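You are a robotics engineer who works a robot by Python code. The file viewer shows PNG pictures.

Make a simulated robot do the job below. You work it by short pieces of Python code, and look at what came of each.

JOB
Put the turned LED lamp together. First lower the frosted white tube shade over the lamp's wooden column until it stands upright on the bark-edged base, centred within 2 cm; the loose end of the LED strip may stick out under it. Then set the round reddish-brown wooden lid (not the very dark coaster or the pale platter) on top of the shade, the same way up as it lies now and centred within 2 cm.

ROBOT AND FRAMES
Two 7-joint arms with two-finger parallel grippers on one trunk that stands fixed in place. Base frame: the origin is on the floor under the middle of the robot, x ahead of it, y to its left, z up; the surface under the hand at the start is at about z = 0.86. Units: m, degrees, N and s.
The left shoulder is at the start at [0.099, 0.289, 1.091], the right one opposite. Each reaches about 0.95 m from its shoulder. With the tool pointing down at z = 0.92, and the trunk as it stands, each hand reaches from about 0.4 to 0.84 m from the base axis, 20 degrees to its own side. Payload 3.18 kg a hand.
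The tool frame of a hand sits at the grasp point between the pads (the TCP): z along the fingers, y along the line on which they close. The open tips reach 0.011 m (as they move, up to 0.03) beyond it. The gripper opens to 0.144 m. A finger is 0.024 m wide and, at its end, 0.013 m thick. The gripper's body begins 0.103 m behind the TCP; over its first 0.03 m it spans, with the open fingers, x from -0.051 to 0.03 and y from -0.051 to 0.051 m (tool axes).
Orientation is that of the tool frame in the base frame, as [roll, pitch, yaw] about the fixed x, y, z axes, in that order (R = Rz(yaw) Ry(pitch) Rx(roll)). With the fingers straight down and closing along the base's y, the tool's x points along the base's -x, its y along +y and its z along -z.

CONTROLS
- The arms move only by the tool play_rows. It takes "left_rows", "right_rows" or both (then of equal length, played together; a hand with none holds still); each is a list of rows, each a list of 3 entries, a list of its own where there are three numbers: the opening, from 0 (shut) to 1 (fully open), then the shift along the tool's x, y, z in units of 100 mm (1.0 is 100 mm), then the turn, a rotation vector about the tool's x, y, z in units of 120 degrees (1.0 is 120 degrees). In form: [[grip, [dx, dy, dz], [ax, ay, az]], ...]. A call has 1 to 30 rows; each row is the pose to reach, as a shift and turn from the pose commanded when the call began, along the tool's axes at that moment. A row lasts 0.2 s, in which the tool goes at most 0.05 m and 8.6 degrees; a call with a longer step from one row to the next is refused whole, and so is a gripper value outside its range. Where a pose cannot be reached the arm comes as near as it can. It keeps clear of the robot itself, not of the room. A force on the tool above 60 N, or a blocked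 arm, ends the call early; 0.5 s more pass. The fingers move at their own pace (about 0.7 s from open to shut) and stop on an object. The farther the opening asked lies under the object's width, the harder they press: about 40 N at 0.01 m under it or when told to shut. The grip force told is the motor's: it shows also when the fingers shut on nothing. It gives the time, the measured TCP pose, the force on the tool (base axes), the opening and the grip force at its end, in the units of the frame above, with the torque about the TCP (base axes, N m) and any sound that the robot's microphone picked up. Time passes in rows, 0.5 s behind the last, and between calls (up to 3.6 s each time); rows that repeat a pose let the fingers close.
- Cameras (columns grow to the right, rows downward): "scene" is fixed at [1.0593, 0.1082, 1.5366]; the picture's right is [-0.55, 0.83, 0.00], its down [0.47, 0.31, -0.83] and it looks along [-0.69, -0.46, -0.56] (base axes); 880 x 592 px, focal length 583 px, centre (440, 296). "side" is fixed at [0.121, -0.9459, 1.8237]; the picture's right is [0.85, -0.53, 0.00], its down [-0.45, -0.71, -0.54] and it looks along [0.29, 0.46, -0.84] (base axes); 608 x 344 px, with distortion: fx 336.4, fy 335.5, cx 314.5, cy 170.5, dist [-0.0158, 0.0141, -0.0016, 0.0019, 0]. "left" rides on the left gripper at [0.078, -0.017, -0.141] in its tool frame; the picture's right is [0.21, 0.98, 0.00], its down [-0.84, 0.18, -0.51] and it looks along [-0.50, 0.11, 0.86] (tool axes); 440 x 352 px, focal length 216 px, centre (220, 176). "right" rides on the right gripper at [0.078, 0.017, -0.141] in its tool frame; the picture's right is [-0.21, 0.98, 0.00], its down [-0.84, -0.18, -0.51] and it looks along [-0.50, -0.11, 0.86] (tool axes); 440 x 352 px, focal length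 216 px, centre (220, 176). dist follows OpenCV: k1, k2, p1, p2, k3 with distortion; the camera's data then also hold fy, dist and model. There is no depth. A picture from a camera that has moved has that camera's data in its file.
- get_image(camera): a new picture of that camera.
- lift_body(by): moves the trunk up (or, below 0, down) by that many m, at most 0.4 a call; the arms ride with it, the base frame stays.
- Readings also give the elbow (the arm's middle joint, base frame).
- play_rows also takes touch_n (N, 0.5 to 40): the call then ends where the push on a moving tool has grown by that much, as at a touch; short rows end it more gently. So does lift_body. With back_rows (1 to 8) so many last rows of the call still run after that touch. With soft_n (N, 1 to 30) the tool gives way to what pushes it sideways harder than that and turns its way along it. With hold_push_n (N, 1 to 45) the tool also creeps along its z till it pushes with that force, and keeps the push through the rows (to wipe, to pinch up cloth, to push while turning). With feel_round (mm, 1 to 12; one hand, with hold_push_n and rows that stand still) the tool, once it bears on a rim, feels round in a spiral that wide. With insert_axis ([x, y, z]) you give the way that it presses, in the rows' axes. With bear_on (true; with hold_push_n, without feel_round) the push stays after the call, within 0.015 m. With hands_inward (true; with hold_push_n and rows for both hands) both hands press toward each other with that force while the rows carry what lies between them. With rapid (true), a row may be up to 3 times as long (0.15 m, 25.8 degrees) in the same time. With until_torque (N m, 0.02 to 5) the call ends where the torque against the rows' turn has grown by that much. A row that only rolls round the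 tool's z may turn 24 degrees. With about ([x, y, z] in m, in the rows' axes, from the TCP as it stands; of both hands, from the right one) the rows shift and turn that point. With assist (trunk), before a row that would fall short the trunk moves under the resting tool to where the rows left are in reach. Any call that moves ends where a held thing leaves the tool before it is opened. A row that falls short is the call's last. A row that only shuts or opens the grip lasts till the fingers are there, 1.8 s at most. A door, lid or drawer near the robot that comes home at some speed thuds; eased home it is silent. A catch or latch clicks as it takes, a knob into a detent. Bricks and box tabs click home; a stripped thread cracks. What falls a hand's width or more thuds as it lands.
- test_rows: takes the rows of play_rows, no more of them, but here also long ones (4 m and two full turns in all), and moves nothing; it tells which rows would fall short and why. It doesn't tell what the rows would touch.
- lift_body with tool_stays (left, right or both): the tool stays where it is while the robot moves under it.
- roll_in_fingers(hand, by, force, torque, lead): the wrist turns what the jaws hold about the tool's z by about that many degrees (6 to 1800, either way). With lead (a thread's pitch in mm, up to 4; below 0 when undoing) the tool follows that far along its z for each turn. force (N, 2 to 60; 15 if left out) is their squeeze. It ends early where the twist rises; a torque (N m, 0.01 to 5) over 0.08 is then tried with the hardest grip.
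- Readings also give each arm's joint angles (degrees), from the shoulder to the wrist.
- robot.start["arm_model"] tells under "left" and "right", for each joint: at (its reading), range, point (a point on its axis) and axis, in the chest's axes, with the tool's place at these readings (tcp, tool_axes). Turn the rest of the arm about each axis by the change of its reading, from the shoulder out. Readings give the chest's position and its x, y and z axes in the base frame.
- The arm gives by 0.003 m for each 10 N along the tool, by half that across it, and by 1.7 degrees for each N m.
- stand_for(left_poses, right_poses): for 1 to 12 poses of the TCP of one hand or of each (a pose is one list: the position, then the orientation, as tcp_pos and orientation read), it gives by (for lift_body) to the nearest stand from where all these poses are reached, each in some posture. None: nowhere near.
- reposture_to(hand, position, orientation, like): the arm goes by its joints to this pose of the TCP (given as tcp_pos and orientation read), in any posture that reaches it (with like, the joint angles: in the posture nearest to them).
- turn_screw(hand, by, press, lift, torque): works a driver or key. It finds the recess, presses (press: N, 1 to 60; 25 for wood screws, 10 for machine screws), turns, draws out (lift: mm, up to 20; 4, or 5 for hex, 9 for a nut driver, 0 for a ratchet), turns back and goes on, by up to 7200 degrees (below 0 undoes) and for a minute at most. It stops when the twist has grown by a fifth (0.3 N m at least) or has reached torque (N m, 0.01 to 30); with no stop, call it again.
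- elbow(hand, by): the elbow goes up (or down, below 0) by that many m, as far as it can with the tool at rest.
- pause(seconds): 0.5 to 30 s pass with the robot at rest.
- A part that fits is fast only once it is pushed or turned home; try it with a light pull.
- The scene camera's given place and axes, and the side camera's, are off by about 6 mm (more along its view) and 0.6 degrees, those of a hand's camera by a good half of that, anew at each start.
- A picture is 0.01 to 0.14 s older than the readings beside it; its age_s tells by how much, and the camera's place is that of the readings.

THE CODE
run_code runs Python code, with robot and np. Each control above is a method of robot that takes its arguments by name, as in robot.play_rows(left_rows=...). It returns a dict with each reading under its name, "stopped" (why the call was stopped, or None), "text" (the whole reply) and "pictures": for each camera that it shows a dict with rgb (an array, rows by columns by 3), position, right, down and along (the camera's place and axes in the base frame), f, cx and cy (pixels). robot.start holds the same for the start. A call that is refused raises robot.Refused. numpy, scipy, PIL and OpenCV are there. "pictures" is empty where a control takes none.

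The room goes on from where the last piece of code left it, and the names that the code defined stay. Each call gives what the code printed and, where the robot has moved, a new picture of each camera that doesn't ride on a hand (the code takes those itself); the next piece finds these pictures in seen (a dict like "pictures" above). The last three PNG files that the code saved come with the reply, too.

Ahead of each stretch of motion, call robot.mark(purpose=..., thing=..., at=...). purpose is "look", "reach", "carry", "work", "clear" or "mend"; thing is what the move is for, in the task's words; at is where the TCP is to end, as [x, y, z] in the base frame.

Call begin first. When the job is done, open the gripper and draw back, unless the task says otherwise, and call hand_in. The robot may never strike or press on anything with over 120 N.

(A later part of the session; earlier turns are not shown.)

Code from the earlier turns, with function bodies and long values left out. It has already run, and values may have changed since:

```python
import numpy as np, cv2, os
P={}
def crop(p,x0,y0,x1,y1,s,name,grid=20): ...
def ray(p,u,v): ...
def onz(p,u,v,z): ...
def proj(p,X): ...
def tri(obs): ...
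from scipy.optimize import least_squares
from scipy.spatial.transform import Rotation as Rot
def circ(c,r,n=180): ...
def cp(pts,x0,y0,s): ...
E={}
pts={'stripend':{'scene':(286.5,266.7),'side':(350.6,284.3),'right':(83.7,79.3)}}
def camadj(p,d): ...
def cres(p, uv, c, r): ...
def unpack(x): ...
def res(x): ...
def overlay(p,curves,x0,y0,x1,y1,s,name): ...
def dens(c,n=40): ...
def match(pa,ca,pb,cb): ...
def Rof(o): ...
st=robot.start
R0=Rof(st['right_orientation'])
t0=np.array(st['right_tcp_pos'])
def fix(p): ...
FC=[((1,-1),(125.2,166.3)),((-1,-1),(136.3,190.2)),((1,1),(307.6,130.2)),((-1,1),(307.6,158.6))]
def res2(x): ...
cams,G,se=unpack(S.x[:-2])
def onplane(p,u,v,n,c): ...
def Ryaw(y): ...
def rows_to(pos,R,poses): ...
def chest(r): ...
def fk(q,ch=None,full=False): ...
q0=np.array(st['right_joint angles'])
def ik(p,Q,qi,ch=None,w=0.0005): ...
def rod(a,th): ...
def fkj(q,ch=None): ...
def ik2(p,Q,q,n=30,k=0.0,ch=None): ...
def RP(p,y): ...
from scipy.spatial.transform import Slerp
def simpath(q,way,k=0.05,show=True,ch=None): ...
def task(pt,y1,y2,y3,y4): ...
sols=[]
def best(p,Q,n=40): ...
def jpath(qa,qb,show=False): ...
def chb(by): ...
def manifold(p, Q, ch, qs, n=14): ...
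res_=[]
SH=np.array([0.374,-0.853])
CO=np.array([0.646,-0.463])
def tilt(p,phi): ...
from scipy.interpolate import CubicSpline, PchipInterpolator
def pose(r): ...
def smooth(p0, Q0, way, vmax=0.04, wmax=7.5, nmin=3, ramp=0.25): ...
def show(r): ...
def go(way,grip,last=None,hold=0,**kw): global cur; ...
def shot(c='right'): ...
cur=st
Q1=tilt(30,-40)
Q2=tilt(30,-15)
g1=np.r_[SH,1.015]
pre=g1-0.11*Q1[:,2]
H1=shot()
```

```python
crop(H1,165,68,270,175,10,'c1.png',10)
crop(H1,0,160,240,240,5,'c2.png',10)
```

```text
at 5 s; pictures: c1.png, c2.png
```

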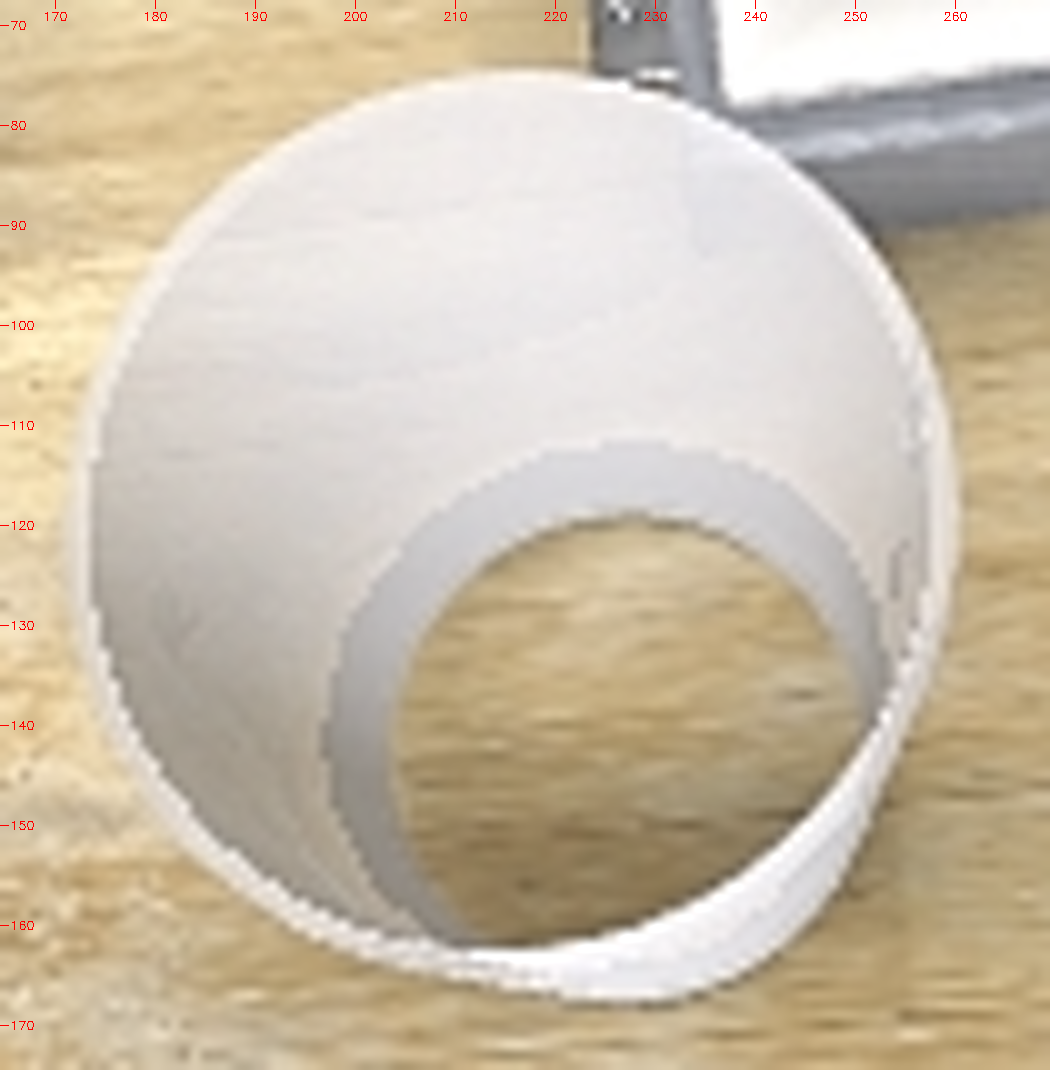

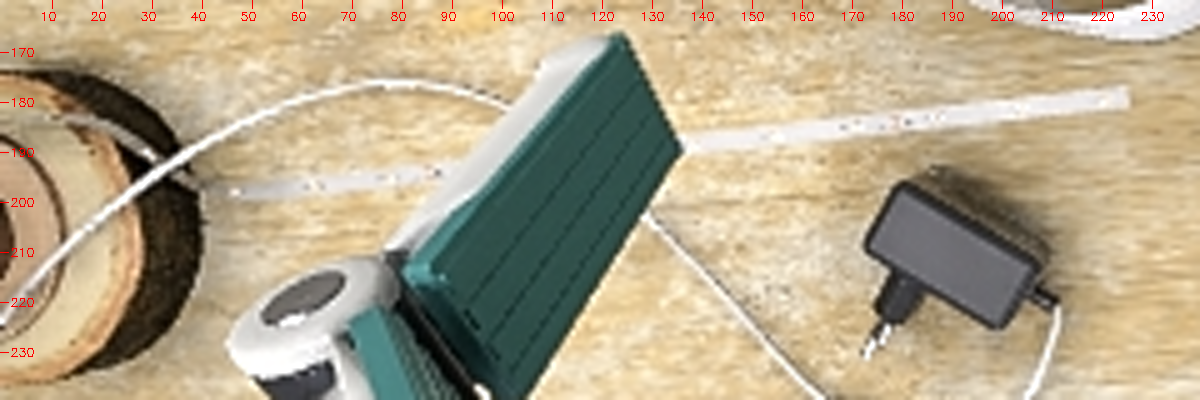

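```python
PIC={'scene':P['scene'],'side':P['side'],'right':P['right'],'H1':H1}
KIND={'scene':0,'side':1,'right':2,'H1':2}
E['shadetop']['H1']=cp([(68,530),(80,420),(130,305),(200,208),(290,135),(400,83),(520,67),(620,80),(720,116),(810,178),(890,272),(940,375),(962,500),(950,610),(80,650),(120,750),(190,850),(280,922),(380,966)],165,68,10)
E['shadetopin']={'H1':cp([(91,530),(103,640),(140,730),(200,820),(280,890),(380,935),(500,950),(620,932),(730,880),(820,790),(890,690),(925,570)],165,68,10)}
E['shadebotin']={'H1':cp([(390,760),(402,680),(450,595),(530,535),(630,513),(730,535),(810,600),(855,680),(405,850),(440,915)],165,68,10)}
E['shadebot']['H1']=cp([(640,1003),(720,992),(790,950),(845,885)],165,68,10)
E['boss']['H1']=cp([(15,142),(45,170),(62,215),(60,270),(30,320)],0,160,5)
pts['stripend']['H1']=(225.3,178.6)
def camadj2(p,d,kind):
    if kind<2: return camadj(p,d)
    B=np.array([p['right'],p['down'],p['along']]).T
    return camadj(p,np.r_[B@d[:3],B@d[3:]])
names=['cx','cy','cz','cr','sx','sy','sz','sr','zt','lx','ly','lz','lr','bz','br','ex','ey','ez','fw','fz','si']
v0=dict(zip(names,[0.646,-0.463,1.0715,0.0249,0.374,-0.853,1.04,0.0472,0.854,0.764,-0.3145,0.869,0.0546,0.891,0.0432,0.33,-0.797,0.855,0.012,0.011,0.045]))
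def geo(v): return {'coltop':(np.array([v['cx'],v['cy'],v['cz']]),v['cr']),'shadetop':(np.array([v['sx'],v['sy'],v['sz']]),v['sr']),'shadebot':(np.array([v['sx'],v['sy'],v['zt']]),v['sr']),
 'shadetopin':(np.array([v['sx'],v['sy'],v['sz']]),v['si']),'shadebotin':(np.array([v['sx'],v['sy'],v['zt']]),v['si']),
 'lid':(np.array([v['lx'],v['ly'],v['lz']]),v['lr']),'boss':(np.array([v['cx'],v['cy'],v['bz']]),v['br'])}
EXTRA=[]
def un(x):
    v=dict(zip(names,x[18:]));return {n:camadj2(PIC[n],x[6*KIND[n]:6*KIND[n]+6],KIND[n]) for n in PIC},geo(v),v
def res3(x,det=False):
    C,G,v=un(x);r=[]
    for k in E:
        for c in E[k]:
            e=cres(C[c],E[k][c],*G[k]);r+=list(e/0.5)
            if det: print(k,c,e.mean().round(2),e.std().round(2))
    se=np.array([v['ex'],v['ey'],v['ez']])
    for c,uv in pts['stripend'].items(): r+=list((proj(C[c],se)[0]-uv)/0.5)
    r+=[(v['ez']-v['zt']-0.001)/0.001]
    for (sx,sy),uv in FC: r+=list((proj(C['right'],t0+R0@np.array([sx*v['fw'],sy*0.0717,v['fz']]))[0]-uv)/0.5)
    r+=[(v['fw']-0.012)/0.0005,(v['fz']-0.011)/0.0007]
    for f in EXTRA: r+=list(f(C,G,v,det))
    for i,(sp,sr) in enumerate([(0.005,0.4),(0.005,0.4),(0.002,0.3)]): r+=list(x[6*i:6*i+3]/sp)+list(x[6*i+3:6*i+6]/np.radians(sr))
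    return np.array(r)
def solve(x):
    global X3,C,G,V
    s=least_squares(res3,x,x_scale=0.01,loss='soft_l1',f_scale=2);X3=s.x;C,G,V=un(X3);res3(X3,True)
    sd=np.sqrt(np.diag(np.linalg.inv(s.jac.T@s.jac)))
    print(X3[:18].reshape(3,6).round(4));print({n:(round(float(V[n]),4),round(float(sd[18+i])*1000,1)) for i,n in enumerate(names)})
solve(np.r_[np.zeros(18),[v0[n] for n in names]])
```

```text
coltop scene 0.11 0.38
coltop side -0.0 0.49
coltop right -0.06 0.37
shadetop scene -0.04 0.21
shadetop side -0.4 0.56
shadetop right -0.21 0.85
shadetop H1 0.06 0.25
shadebot scene -0.38 0.21
shadebot side 0.19 0.41
shadebot right 0.06 0.52
shadebot H1 0.88 0.3
lid scene 0.09 0.29
lid side -0.46 0.44
lid right -0.03 0.32
boss scene 0.17 0.44
boss H1 -0.43 0.53
shadetopin H1 -0.11 0.32
shadebotin H1 0.26 0.39
[[-0.0034 -0.0074 -0.0112 -0.0024  0.0037  0.0057]
 [ 0.0005  0.0035 -0.0031 -0.0005  0.0034  0.0013]
 [ 0.0018  0.0016  0.0001 -0.0069  0.0009  0.0018]]
{'cx': (0.6437, 1.1), 'cy': (-0.4624, 0.7), 'cz': (1.0741, 1.4), 'cr': (0.0247, 0.3), 'sx': (0.3722, 0.4), 'sy': (-0.8498, 0.4), 'sz': (1.0447, 1.2), 'sr': (0.0476, 0.2), 'zt': (0.8614, 1.8), 'lx': (0.7593, 1.6), 'ly': (-0.3169, 1.3), 'lz': (0.874, 1.9), 'lr': (0.0539, 0.3), 'bz': (0.8981, 1.9), 'br': (0.0426, 0.5), 'ex': (0.3311, 0.7), 'ey': (-0.7941, 0.8), 'ez': (0.862, 2.0), 'fw': (0.0118, 0.2), 'fz': (0.0108, 0.6), 'si': (0.0446, 0.2)}
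at 5 s; pictures: none, as the robot has not moved
```

```python
g1=np.array([0.3722,-0.8498,1.019])
robot.mark(purpose='reach',thing='frosted white tube shade',at=g1.tolist())
p0,Q0=pose(cur);path=smooth(p0,Q0,[(g1,Q1)],vmax=0.025)
n=len(path)
poses=[(1-0.16*(i+1)/n,p,Q) for i,(p,Q) in enumerate(path)]+[(0.72,g1,Q1),(0.090/0.144,g1,Q1),(0.090/0.144,g1,Q1)]
cur=robot.play_rows(right_rows=rows_to(p0,Q0,poses));show(cur)
H2=shot();r_H2=cur
crop(H2,0,0,440,352,2.5,'c1.png',20)
```

```text
{'stopped': None, 'right_tcp_pos': [0.3736, -0.849, 1.0183], 'right_orientation': [-179.9, -30.1, -39.9], 'right_wrist_force': [-0.2, 0.1, 0.5], 'right_torque': [0.08, -0.04, 0.02], 'right_gripper_width': 0.0949, 'right_grasp_force': 18.3, 'right_joint angles': [79.0, 116.8, -55.7, 91.7, -113.4, 86.3, -5.3], 'right_elbow': [-0.0227, -0.6253, 1.1641], 'chest position': [0.081, 0.0002, 1.0948]}
[]
at 7 s; pictures: scene, side, c1.png
```

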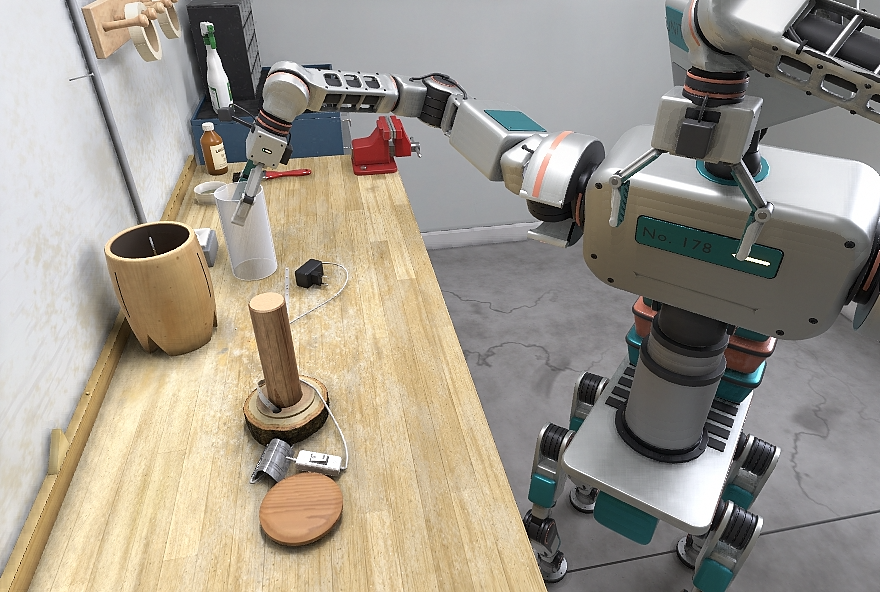

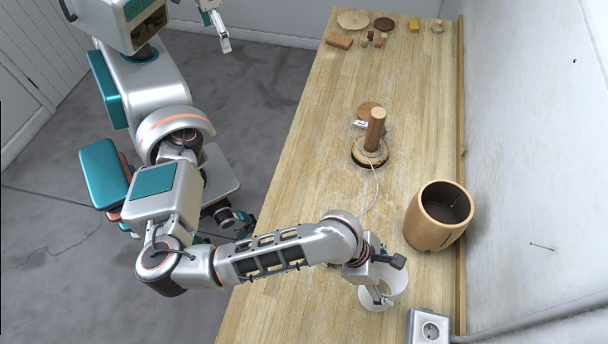

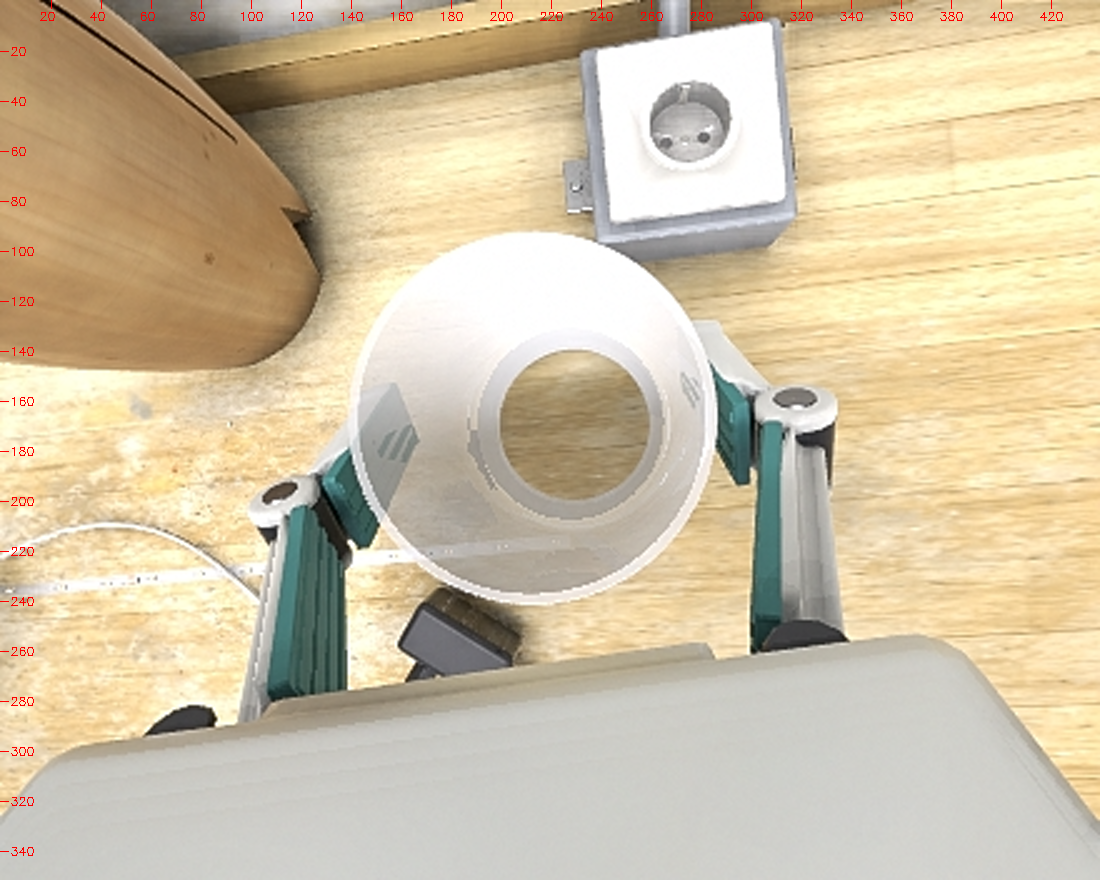

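```python
GS=0.090/0.144
robot.mark(purpose='carry',thing='frosted white tube shade',at=[0.644,-0.462,1.052])
go([([0.376,-0.842,1.08],Q1),([0.45,-0.70,1.21],tilt(30,-31)),([0.56,-0.552,1.254],tilt(30,-21)),([0.6437,-0.4624,1.254],Q2)],GS,vmax=0.036)
H3=shot();r_H3=cur
crop(H3,120,70,320,260,5,'c1.png',10)
```

```text
20 rows; every row is in reach
{'stopped': 'stopped in row 11 (right hand): the held thing left the tool; the commanded pose is now the measured one', 'right_tcp_pos': [0.4366, -0.7257, 1.1971], 'right_orientation': [179.7, -29.7, -32.1], 'right_wrist_force': [-0.5, -0.8, -1.1], 'right_torque': [0.1, -0.1, 0.08], 'right_gripper_width': 0.0898, 'right_grasp_force': 0.0, 'right_joint angles': [44.0, 118.9, -5.2, 89.0, -112.0, 109.0, -9.9], 'right_elbow': [0.0395, -0.6099, 1.2547], 'chest position': [0.0784, -0.0021, 1.095]}
[]
at 10 s; pictures: scene, side, c1.png
```

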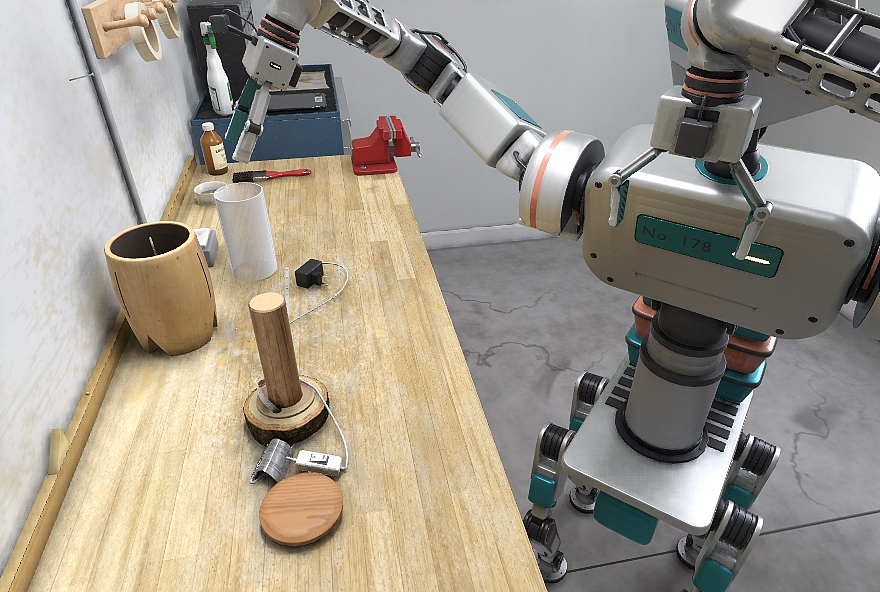

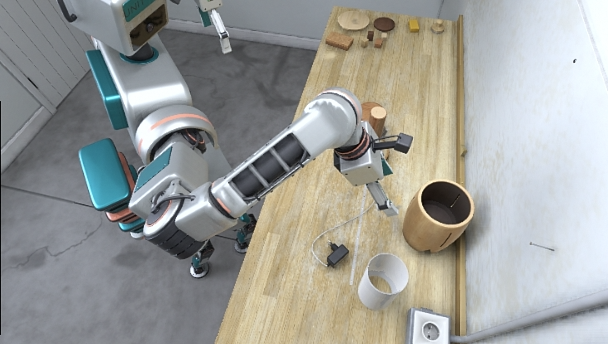

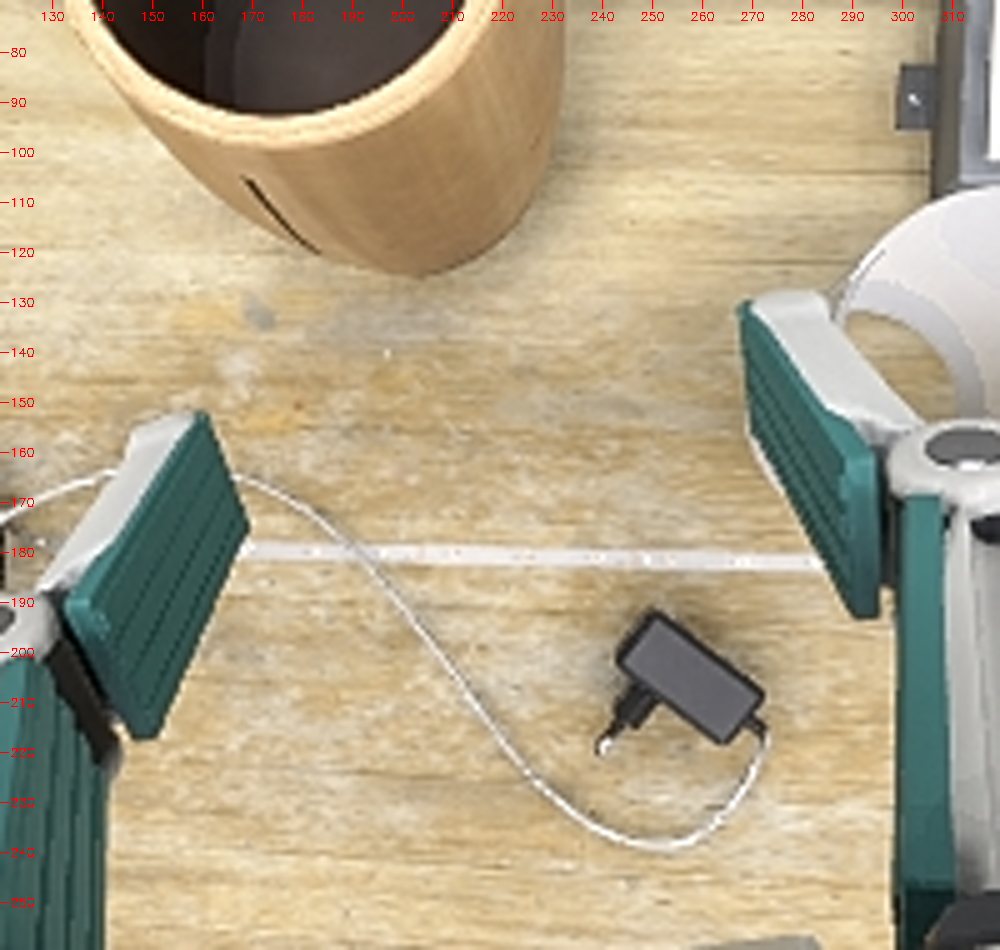

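```python
print(r_H3['text'])
def adj(p,kind): return camadj2(fix(p),X3[6*kind:6*kind+6],kind)
sc=adj(seen['scene'],0);sd=adj(seen['side'],1);h3=adj(H3,2)
cv_=[circ(*G['shadetop'],50),circ(*G['shadebot'],50)]
overlay(sc,cv_,200,170,300,290,8,'c1.png');overlay(sd,cv_,345,245,420,320,12,'c2.png');overlay(h3,cv_,270,80,440,220,6,'c3.png')
```

```text
time: 9.6
left_tcp_pos: [0.3407, -0.0176, 1.1838]
left_orientation: [180.0, 0.0, -179.9]
left_wrist_force: [0.0, -0.6, 0.9]
left_torque: [0.07, -0.07, -0.03]
left_gripper_width: 0.1442
left_grasp_force: 0.1
left_joint angles: [144.5, 7.6, -73.8, 95.2, -93.4, 130.0, -127.8]
left_elbow: [0.3706, 0.3048, 1.3358]
right_tcp_pos: [0.4366, -0.7257, 1.1971]
right_orientation: [179.7, -29.7, -32.1]
right_wrist_force: [-0.5, -0.8, -1.1]
right_torque: [0.1, -0.1, 0.08]
right_gripper_width: 0.0898
right_grasp_force: 0.0
right_joint angles: [44.0, 118.9, -5.2, 89.0, -112.0, 109.0, -9.9]
right_elbow: [0.0395, -0.6099, 1.2547]
right joints allow a turn about the tool's z of: [210.0, -160.0]
trunk travel left (down, up): [-0.175, 0.195]
chest position: [0.0784, -0.0021, 1.095]
chest axes: [[0.9712, 0.0009, -0.2381], [-0.0004, 1.0, 0.0021], [0.2381, -0.002, 0.9712]]
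stopped in row 11 (right hand): the held thing left the tool; the commanded pose is now the measured one
at 10 s; pictures: c1.png, c2.png, c3.png
```

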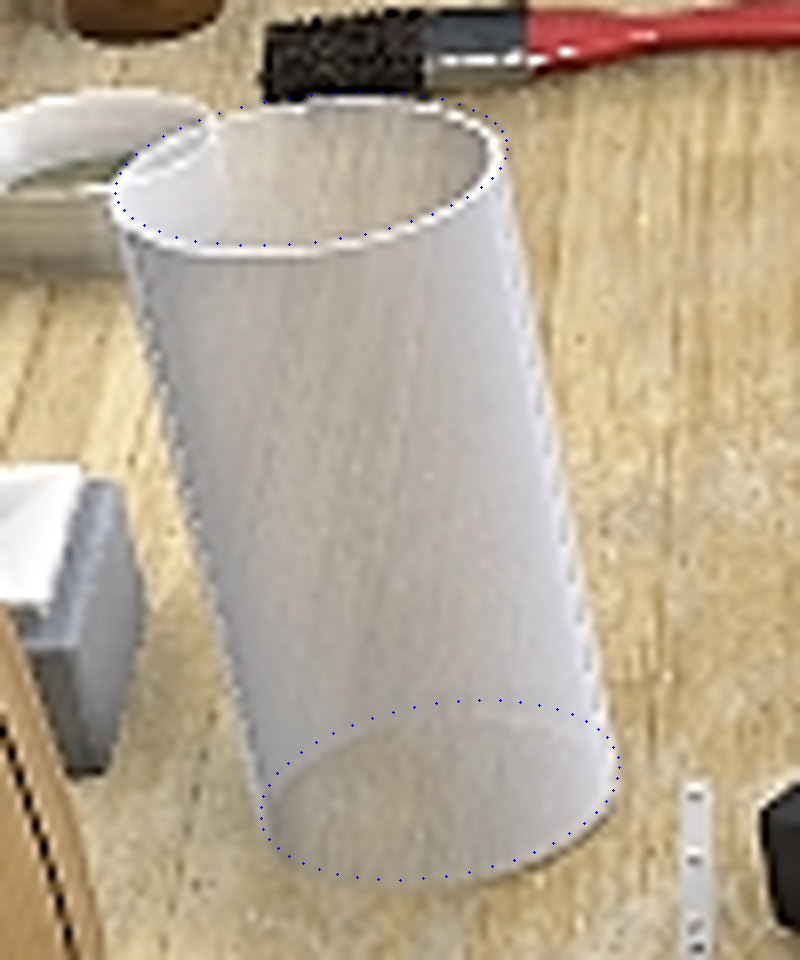

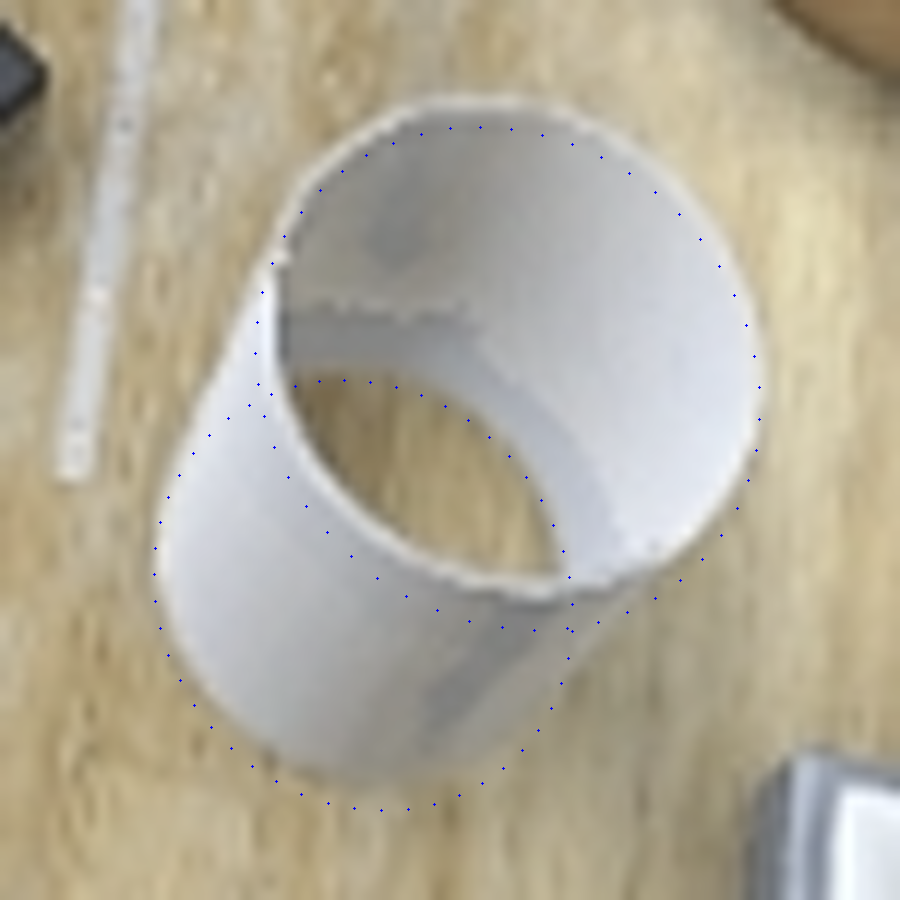

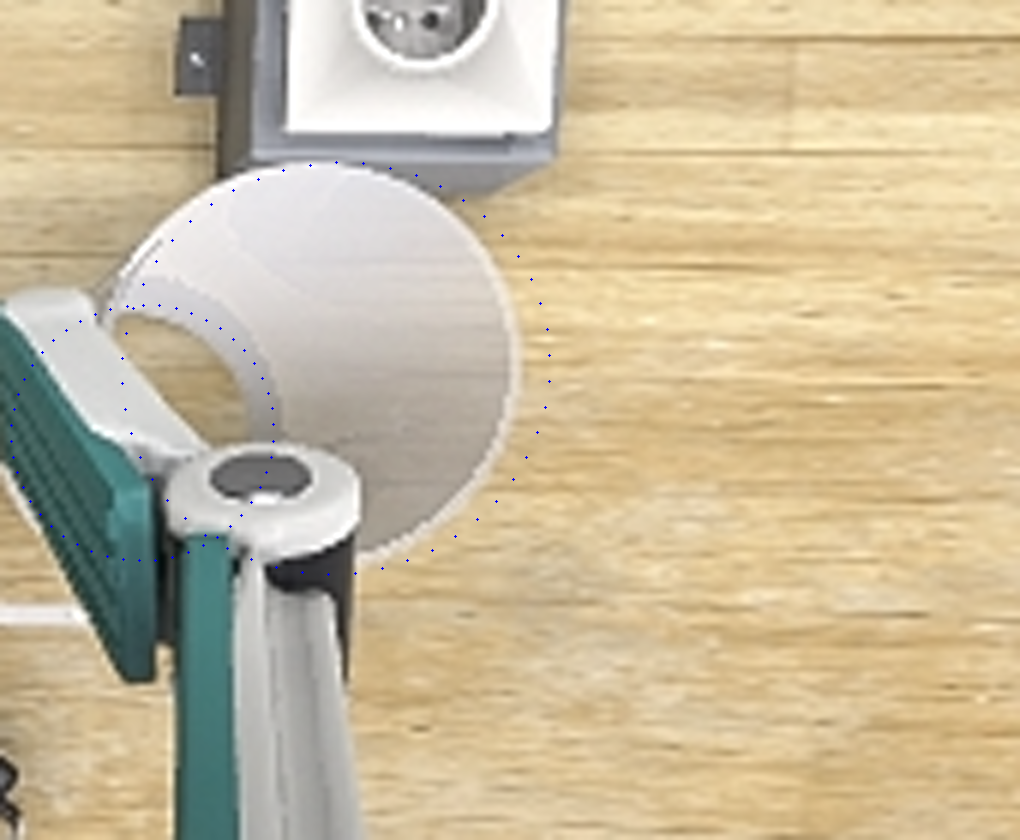

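```python
def edgefit(p,c,r,arc=None,sgn=0,w=3.0,n=72,thr=6):
    # strongest colour edge near the projected circle
    X=circ(c,r,n);U=proj(p,X);cen=U.mean(0);im=cv2.GaussianBlur(p['rgb'].astype(np.float32),(0,0),0.5);out=[]
    for i in range(n):
        t=U[(i+1)%n]-U[i-1];nn=np.array([t[1],-t[0]]);nn/=np.linalg.norm(nn)
        if nn@(U[i]-cen)<0: nn=-nn
        a=np.degrees(np.arctan2(nn[1],nn[0]))%360
        if arc and not any(l<=a<=h for l,h in arc): continue
        s=np.arange(-w,w+.01,0.1);q=(U[i]+s[:,None]*nn).astype(np.float32)
        if q.min()<1 or q[:,0].max()>im.shape[1]-2 or q[:,1].max()>im.shape[0]-2: continue
        v=cv2.remap(im,q[None,:,0],q[None,:,1],cv2.INTER_CUBIC)[0];d=v[10:]-v[:-10]
        gsc=np.linalg.norm(d,axis=1) if sgn==0 else d@np.array(sgn,float)
        j=gsc.argmax()
        if gsc[j]>thr and 0<j<len(gsc)-1: out.append(q[j+5])
    return np.array(out,float)
h3=adj(shot(),2);sd=adj(shot('side'),1);sc=adj(shot('scene'),0)
o_=[(sc,cp([(111,195),(150,240),(260,257),(400,237),(480,195),(504,150),(460,108),(370,96),(230,115)],200,170,8)),
(sd,cp([(480,93),(620,130),(720,225),(765,370),(730,510),(640,575),(540,600),(400,560),(300,455),(263,330),(300,185),(380,115)],345,245,12)),
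(h3,cp([(160,228),(230,180),(320,162),(410,182),(480,240),(516,320),(521,390),(495,465),(440,527),(375,562)],270,80,6))]
s=least_squares(lambda x:np.concatenate([cres(p,uv,np.r_[x,V['sz']],V['sr']) for p,uv in o_]),[0.375,-0.845],x_scale=0.01);print(s.x,s.fun.round(1))
SH=s.x
cv_=[circ(np.r_[SH,V['sz']],V['sr'],50),circ(np.r_[SH,V['zt']],V['sr'],50)]
overlay(h3,cv_,270,80,440,220,6,'c3.png')
# are the pads parallel?  corners of the pads in the picture at 0.0898
p3,Q3=pose(r_H3)
for uv,y in [((160.3,151.7),-1),((169.2,175.3),-1),((135.5,190),-1),((150,217),-1),((267.3,130.5),1),((269.3,155.3),1),((288.5,160),1),((290,192.5),1)]:
    o,d=ray(h3,*uv);o=Q3.T@(o-p3);d=Q3.T@d;print(uv,(o+d*(y*0.0449-o[1])/d[1]).round(4))
```

```text
[ 0.37642566 -0.8456552 ] [ 0.2  0.1  0.2  0.4 -0.1 -0.1  0.7  0.6  0.4  0.5  0.5  0.4  0.2  0.7
 -0.   0.2  0.2 -0.1 -0.2  0.3  0.5 -0.4 -0.2 -0.   0.2 -0.  -0.3  0.1
  0.1  0.1  0.1]
(160.3, 151.7) [ 0.0133 -0.0449  0.0195]
(169.2, 175.3) [-0.0095 -0.0449  0.0189]
(135.5, 190) [ 0.0157 -0.0449 -0.0391]
(150, 217) [-0.0064 -0.0449 -0.0382]
(267.3, 130.5) [0.0083 0.0449 0.031 ]
(269.3, 155.3) [-0.0168  0.0449  0.0344]
(288.5, 160) [ 0.0136  0.0449 -0.0338]
(290, 192.5) [-0.0101  0.0449 -0.033 ]
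at 10 s; pictures: c3.png
```

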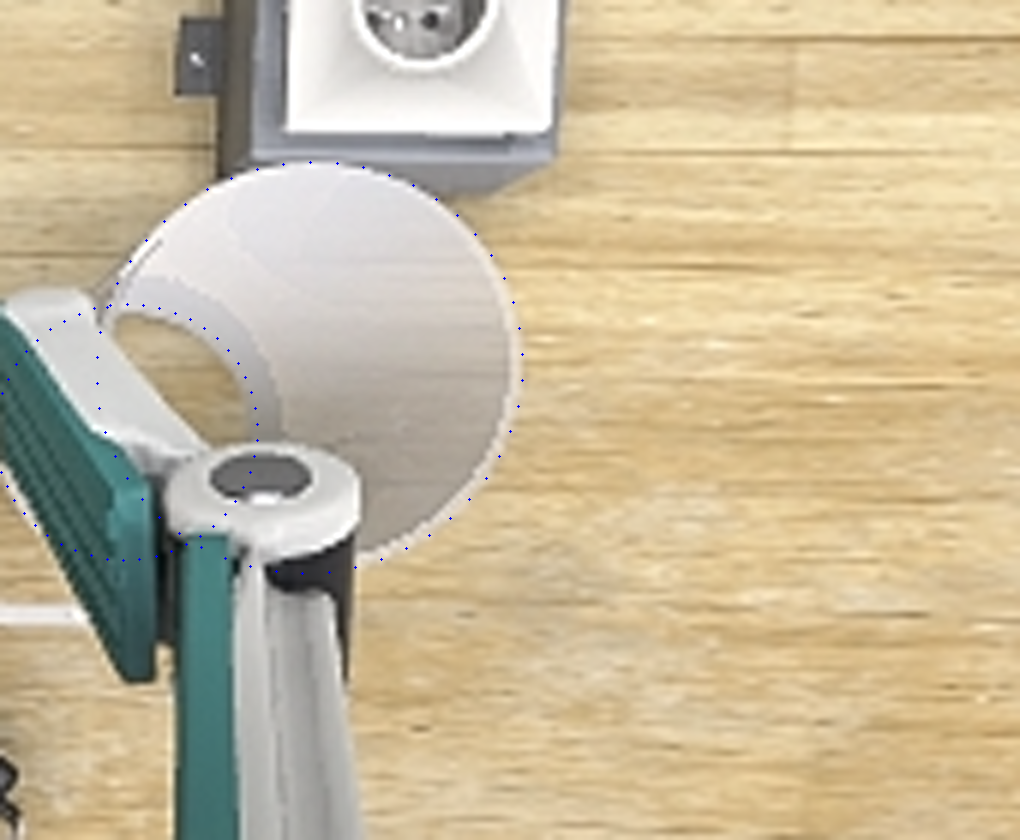

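```python
g1=np.r_[SH,1.009]
robot.mark(purpose='mend',thing='frosted white tube shade',at=g1.tolist())
p0,Q0=pose(cur);path=smooth(p0,Q0,[(g1-0.095*Q1[:,2]+[0.008,0,0],Q1),(g1,Q1)],vmax=0.032)
n=len(path);GS=0.078/0.144
poses=[(0.92,p,Q) for i,(p,Q) in enumerate(path)]+[(0.72,g1,Q1),(GS,g1,Q1),(GS,g1,Q1)]
rows=rows_to(p0,Q0,poses);print(n,robot.test_rows(right_rows=rows)['text'])
cur=robot.play_rows(right_rows=rows);show(cur)
H4=shot();r_H4=cur
crop(H4,90,70,340,270,4,'c1.png',20)
```

```text
10 every row is in reach
{'stopped': None, 'right_tcp_pos': [0.3767, -0.846, 1.0105], 'right_orientation': [180.0, -30.0, -39.9], 'right_wrist_force': [0.0, 0.7, 0.0], 'right_torque': [0.0, 0.02, -0.01], 'right_gripper_width': 0.0947, 'right_grasp_force': 40.1, 'right_joint angles': [82.3, 115.7, -58.0, 92.8, -116.3, 87.7, -4.6], 'right_elbow': [-0.017, -0.6273, 1.1568], 'chest position': [0.0808, -0.0001, 1.095]}
[]
at 13 s; pictures: scene, side, c1.png
```

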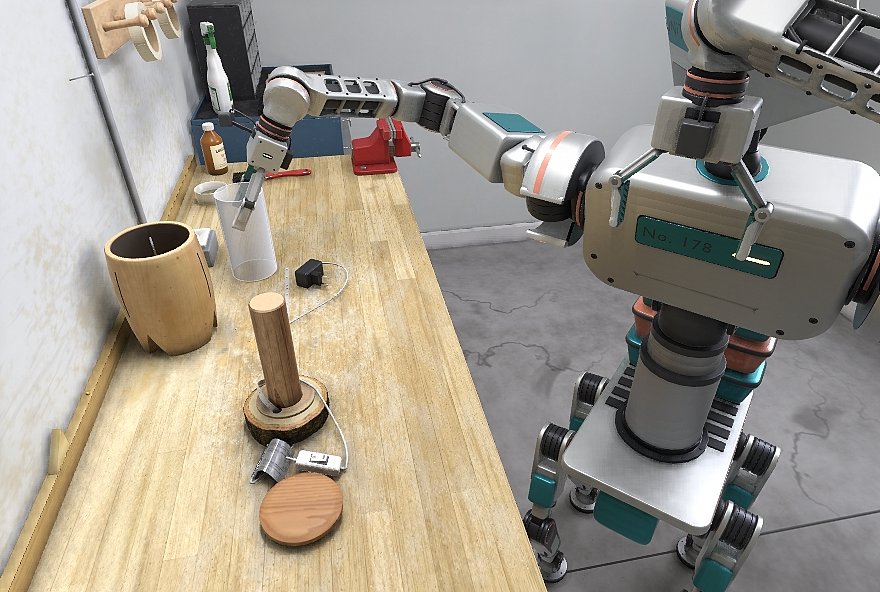

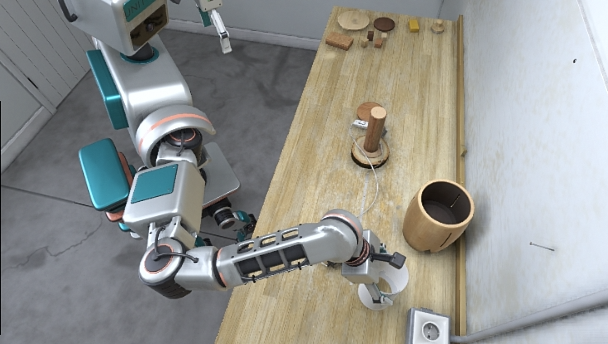

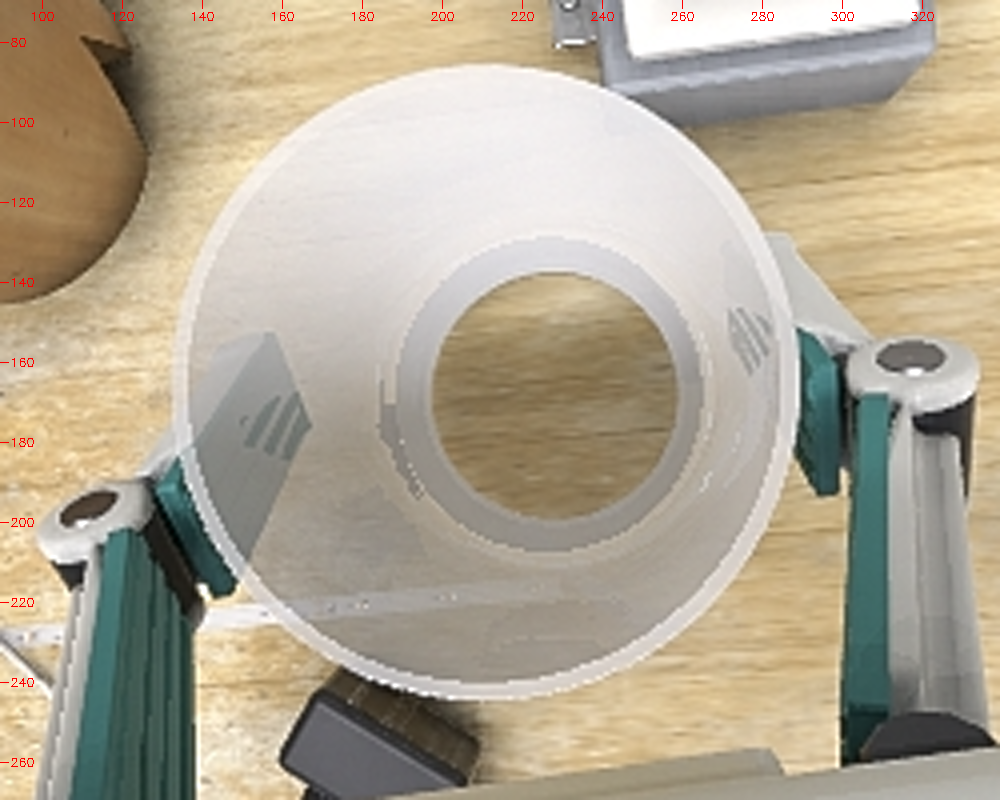

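```python
robot.mark(purpose='carry',thing='frosted white tube shade',at=[0.644,-0.462,1.044])
go([(np.r_[SH,1.04],Q1)],GS,vmax=0.008,hold=2)
H5=shot();r_H5=cur
crop(H5,90,70,340,270,4,'c1.png',20)
```

```text
6 rows; every row is in reach
{'stopped': None, 'right_tcp_pos': [0.3758, -0.8466, 1.0397], 'right_orientation': [179.9, -29.9, -40.5], 'right_wrist_force': [-0.8, 0.8, -0.8], 'right_torque': [0.0, -0.02, -0.01], 'right_gripper_width': 0.0947, 'right_grasp_force': 39.5, 'right_joint angles': [79.0, 115.5, -51.7, 91.0, -116.9, 92.0, -6.6], 'right_elbow': [-0.0118, -0.6293, 1.164], 'chest position': [0.0808, 0.0, 1.095]}
[]
at 15 s; pictures: scene, side, c1.png
```

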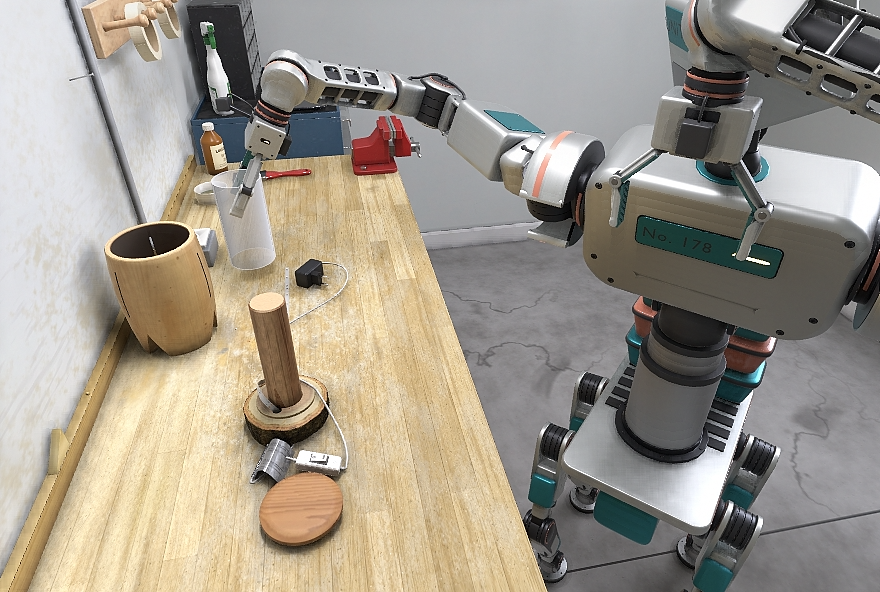

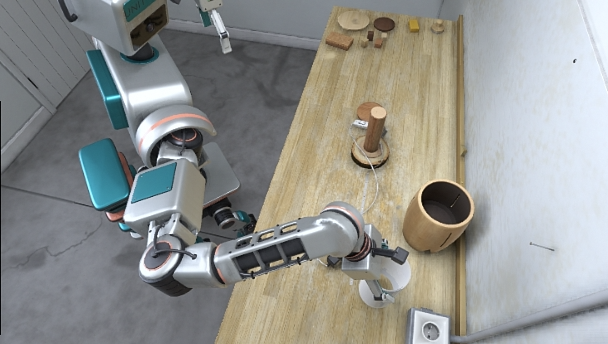

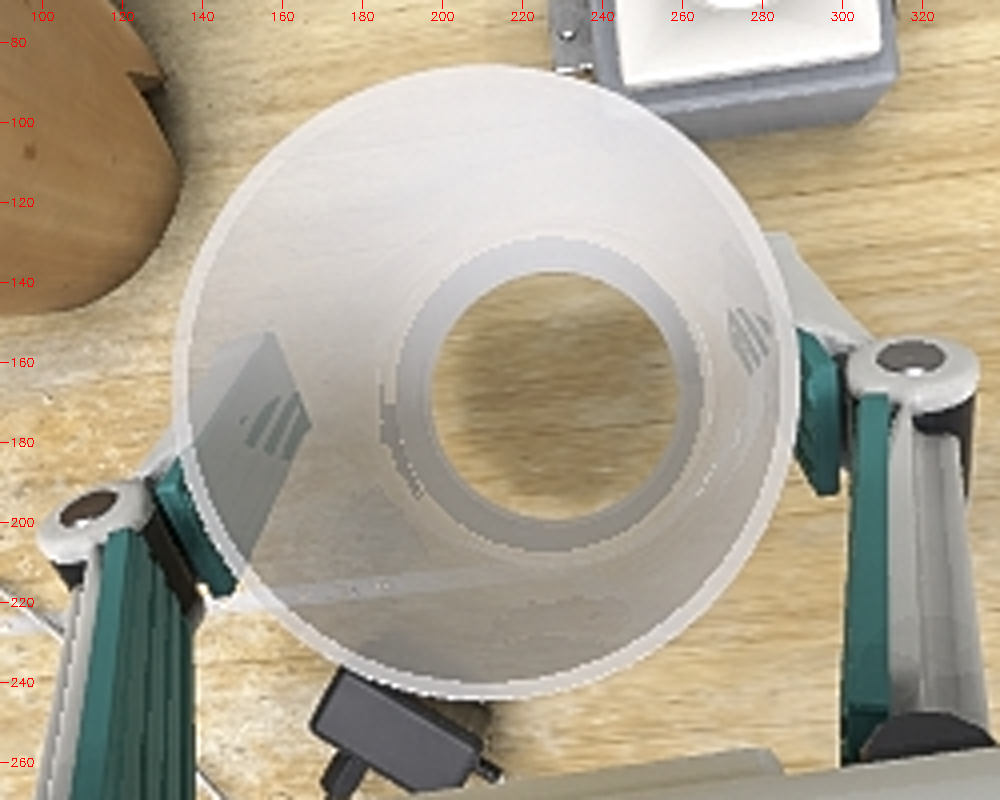

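```python
go([([0.385,-0.825,1.10],tilt(30,-39)),([0.45,-0.70,1.205],tilt(30,-31)),([0.56,-0.552,1.246],tilt(30,-21)),([0.6437,-0.4624,1.246],Q2)],GS,vmax=0.03)
H6=shot();r_H6=cur
crop(H6,170,110,290,230,8,'c1.png',10)
```

```text
21 rows; every row is in reach
{'stopped': None, 'right_tcp_pos': [0.6407, -0.4612, 1.245], 'right_orientation': [-179.9, -30.0, -15.0], 'right_wrist_force': [0.6, -0.3, -1.8], 'right_torque': [-0.03, 0.02, -0.02], 'right_gripper_width': 0.0947, 'right_grasp_force': 39.9, 'right_joint angles': [-4.7, 138.2, 38.4, 79.4, -92.3, 96.8, 4.8], 'right_elbow': [0.215, -0.5174, 1.3524], 'chest position': [0.0808, 0.0001, 1.0951]}
[]
at 19 s; pictures: scene, side, c1.png
```

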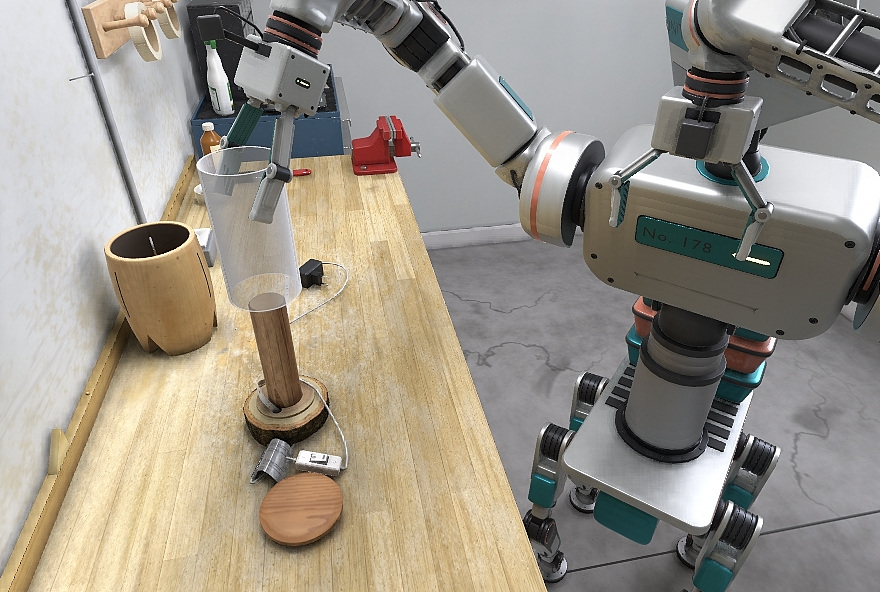

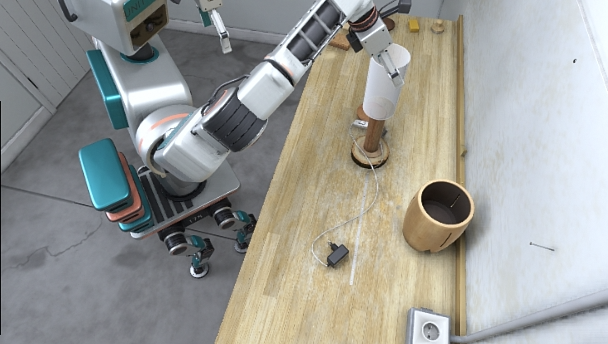

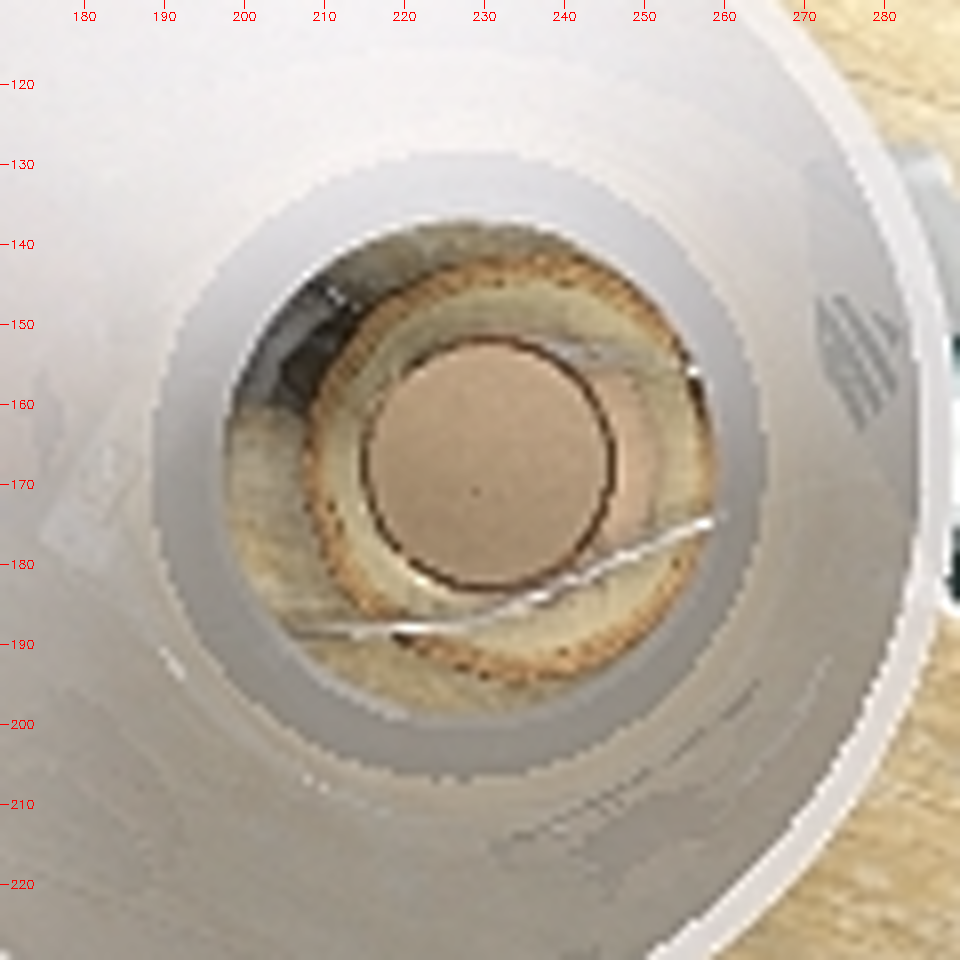

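```python
H6=shot();S6=shot('scene')
h6=adj(H6,2);p6,Q6=pose(robot.get_image(camera='right')) if 'right_tcp_pos' in robot.get_image(camera='right') else pose(cur)
print(p6,H6['position'])
def fitc(p,c,r,free='xyr',it=3,**kw):
    c=np.array(c,float)
    for k in range(it):
        uv=edgefit(p,c,r,**kw)
        def unp(x):
            if free=='xyr': return np.r_[x[:2],c[2]],x[2]
            if free=='xyz': return x[:3],r
            return np.r_[x[:2],c[2]],r
        s=least_squares(lambda x:cres(p,uv,*unp(x)),{'xyr':np.r_[c[:2],r],'xyz':c,'xy':c[:2]}[free],x_scale=0.01,loss='cauchy',f_scale=0.3)
        c,r=unp(s.x);c=np.array(c)
    print('fit',c.round(4),round(r,4),len(uv),np.median(abs(s.fun)).round(2));return c,r,uv[abs(s.fun)<0.7]
cb,rb,ub=fitc(h6,[p6[0],p6[1],p6[2]-0.1495],V['si'],sgn=(0,0,1),w=3)
ct,rt,ut=fitc(h6,[p6[0],p6[1],p6[2]+0.034],V['sr'],free='xyz',w=1.5)
colpts=cp([(361,465),(378,398),(425,352),(490,336),(555,352),(600,400),(615,465),(598,530),(550,577),(488,592),(425,577),(378,530)],170,110,8)
s=least_squares(lambda x:cres(h6,colpts,np.r_[x[:2],V['cz']-0.001],x[2]),[0.644,-0.462,0.025],x_scale=0.01);print('col',s.x,s.fun.round(1))
overlay(h6,[circ(cb,rb,60),circ(ct,rt,90),circ(*G['coltop'],40),circ(*G['boss'],40)],125,75,300,255,6,'c1.png')
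overlay(adj(S6,0),[circ(cb,V['sr'],60),circ(ct,rt,60),circ(*G['coltop'],40)],180,130,320,330,6,'c2.png')
```

```text
[ 0.6407 -0.4612  1.245 ] [ 0.6342 -0.4735  1.4059]
fit [ 0.6434 -0.4568  1.0955] 0.0444 69 0.11
fit [ 0.6411 -0.4609  1.2795] 0.0476 32 0.32
col [ 0.6432685  -0.45967771  0.0247555 ] [-0.1  0.   0.  -0.1  0.2  0.  -0.2 -0.   0.1 -0.   0.1  0. ]
at 19 s; pictures: c1.png, c2.png
```

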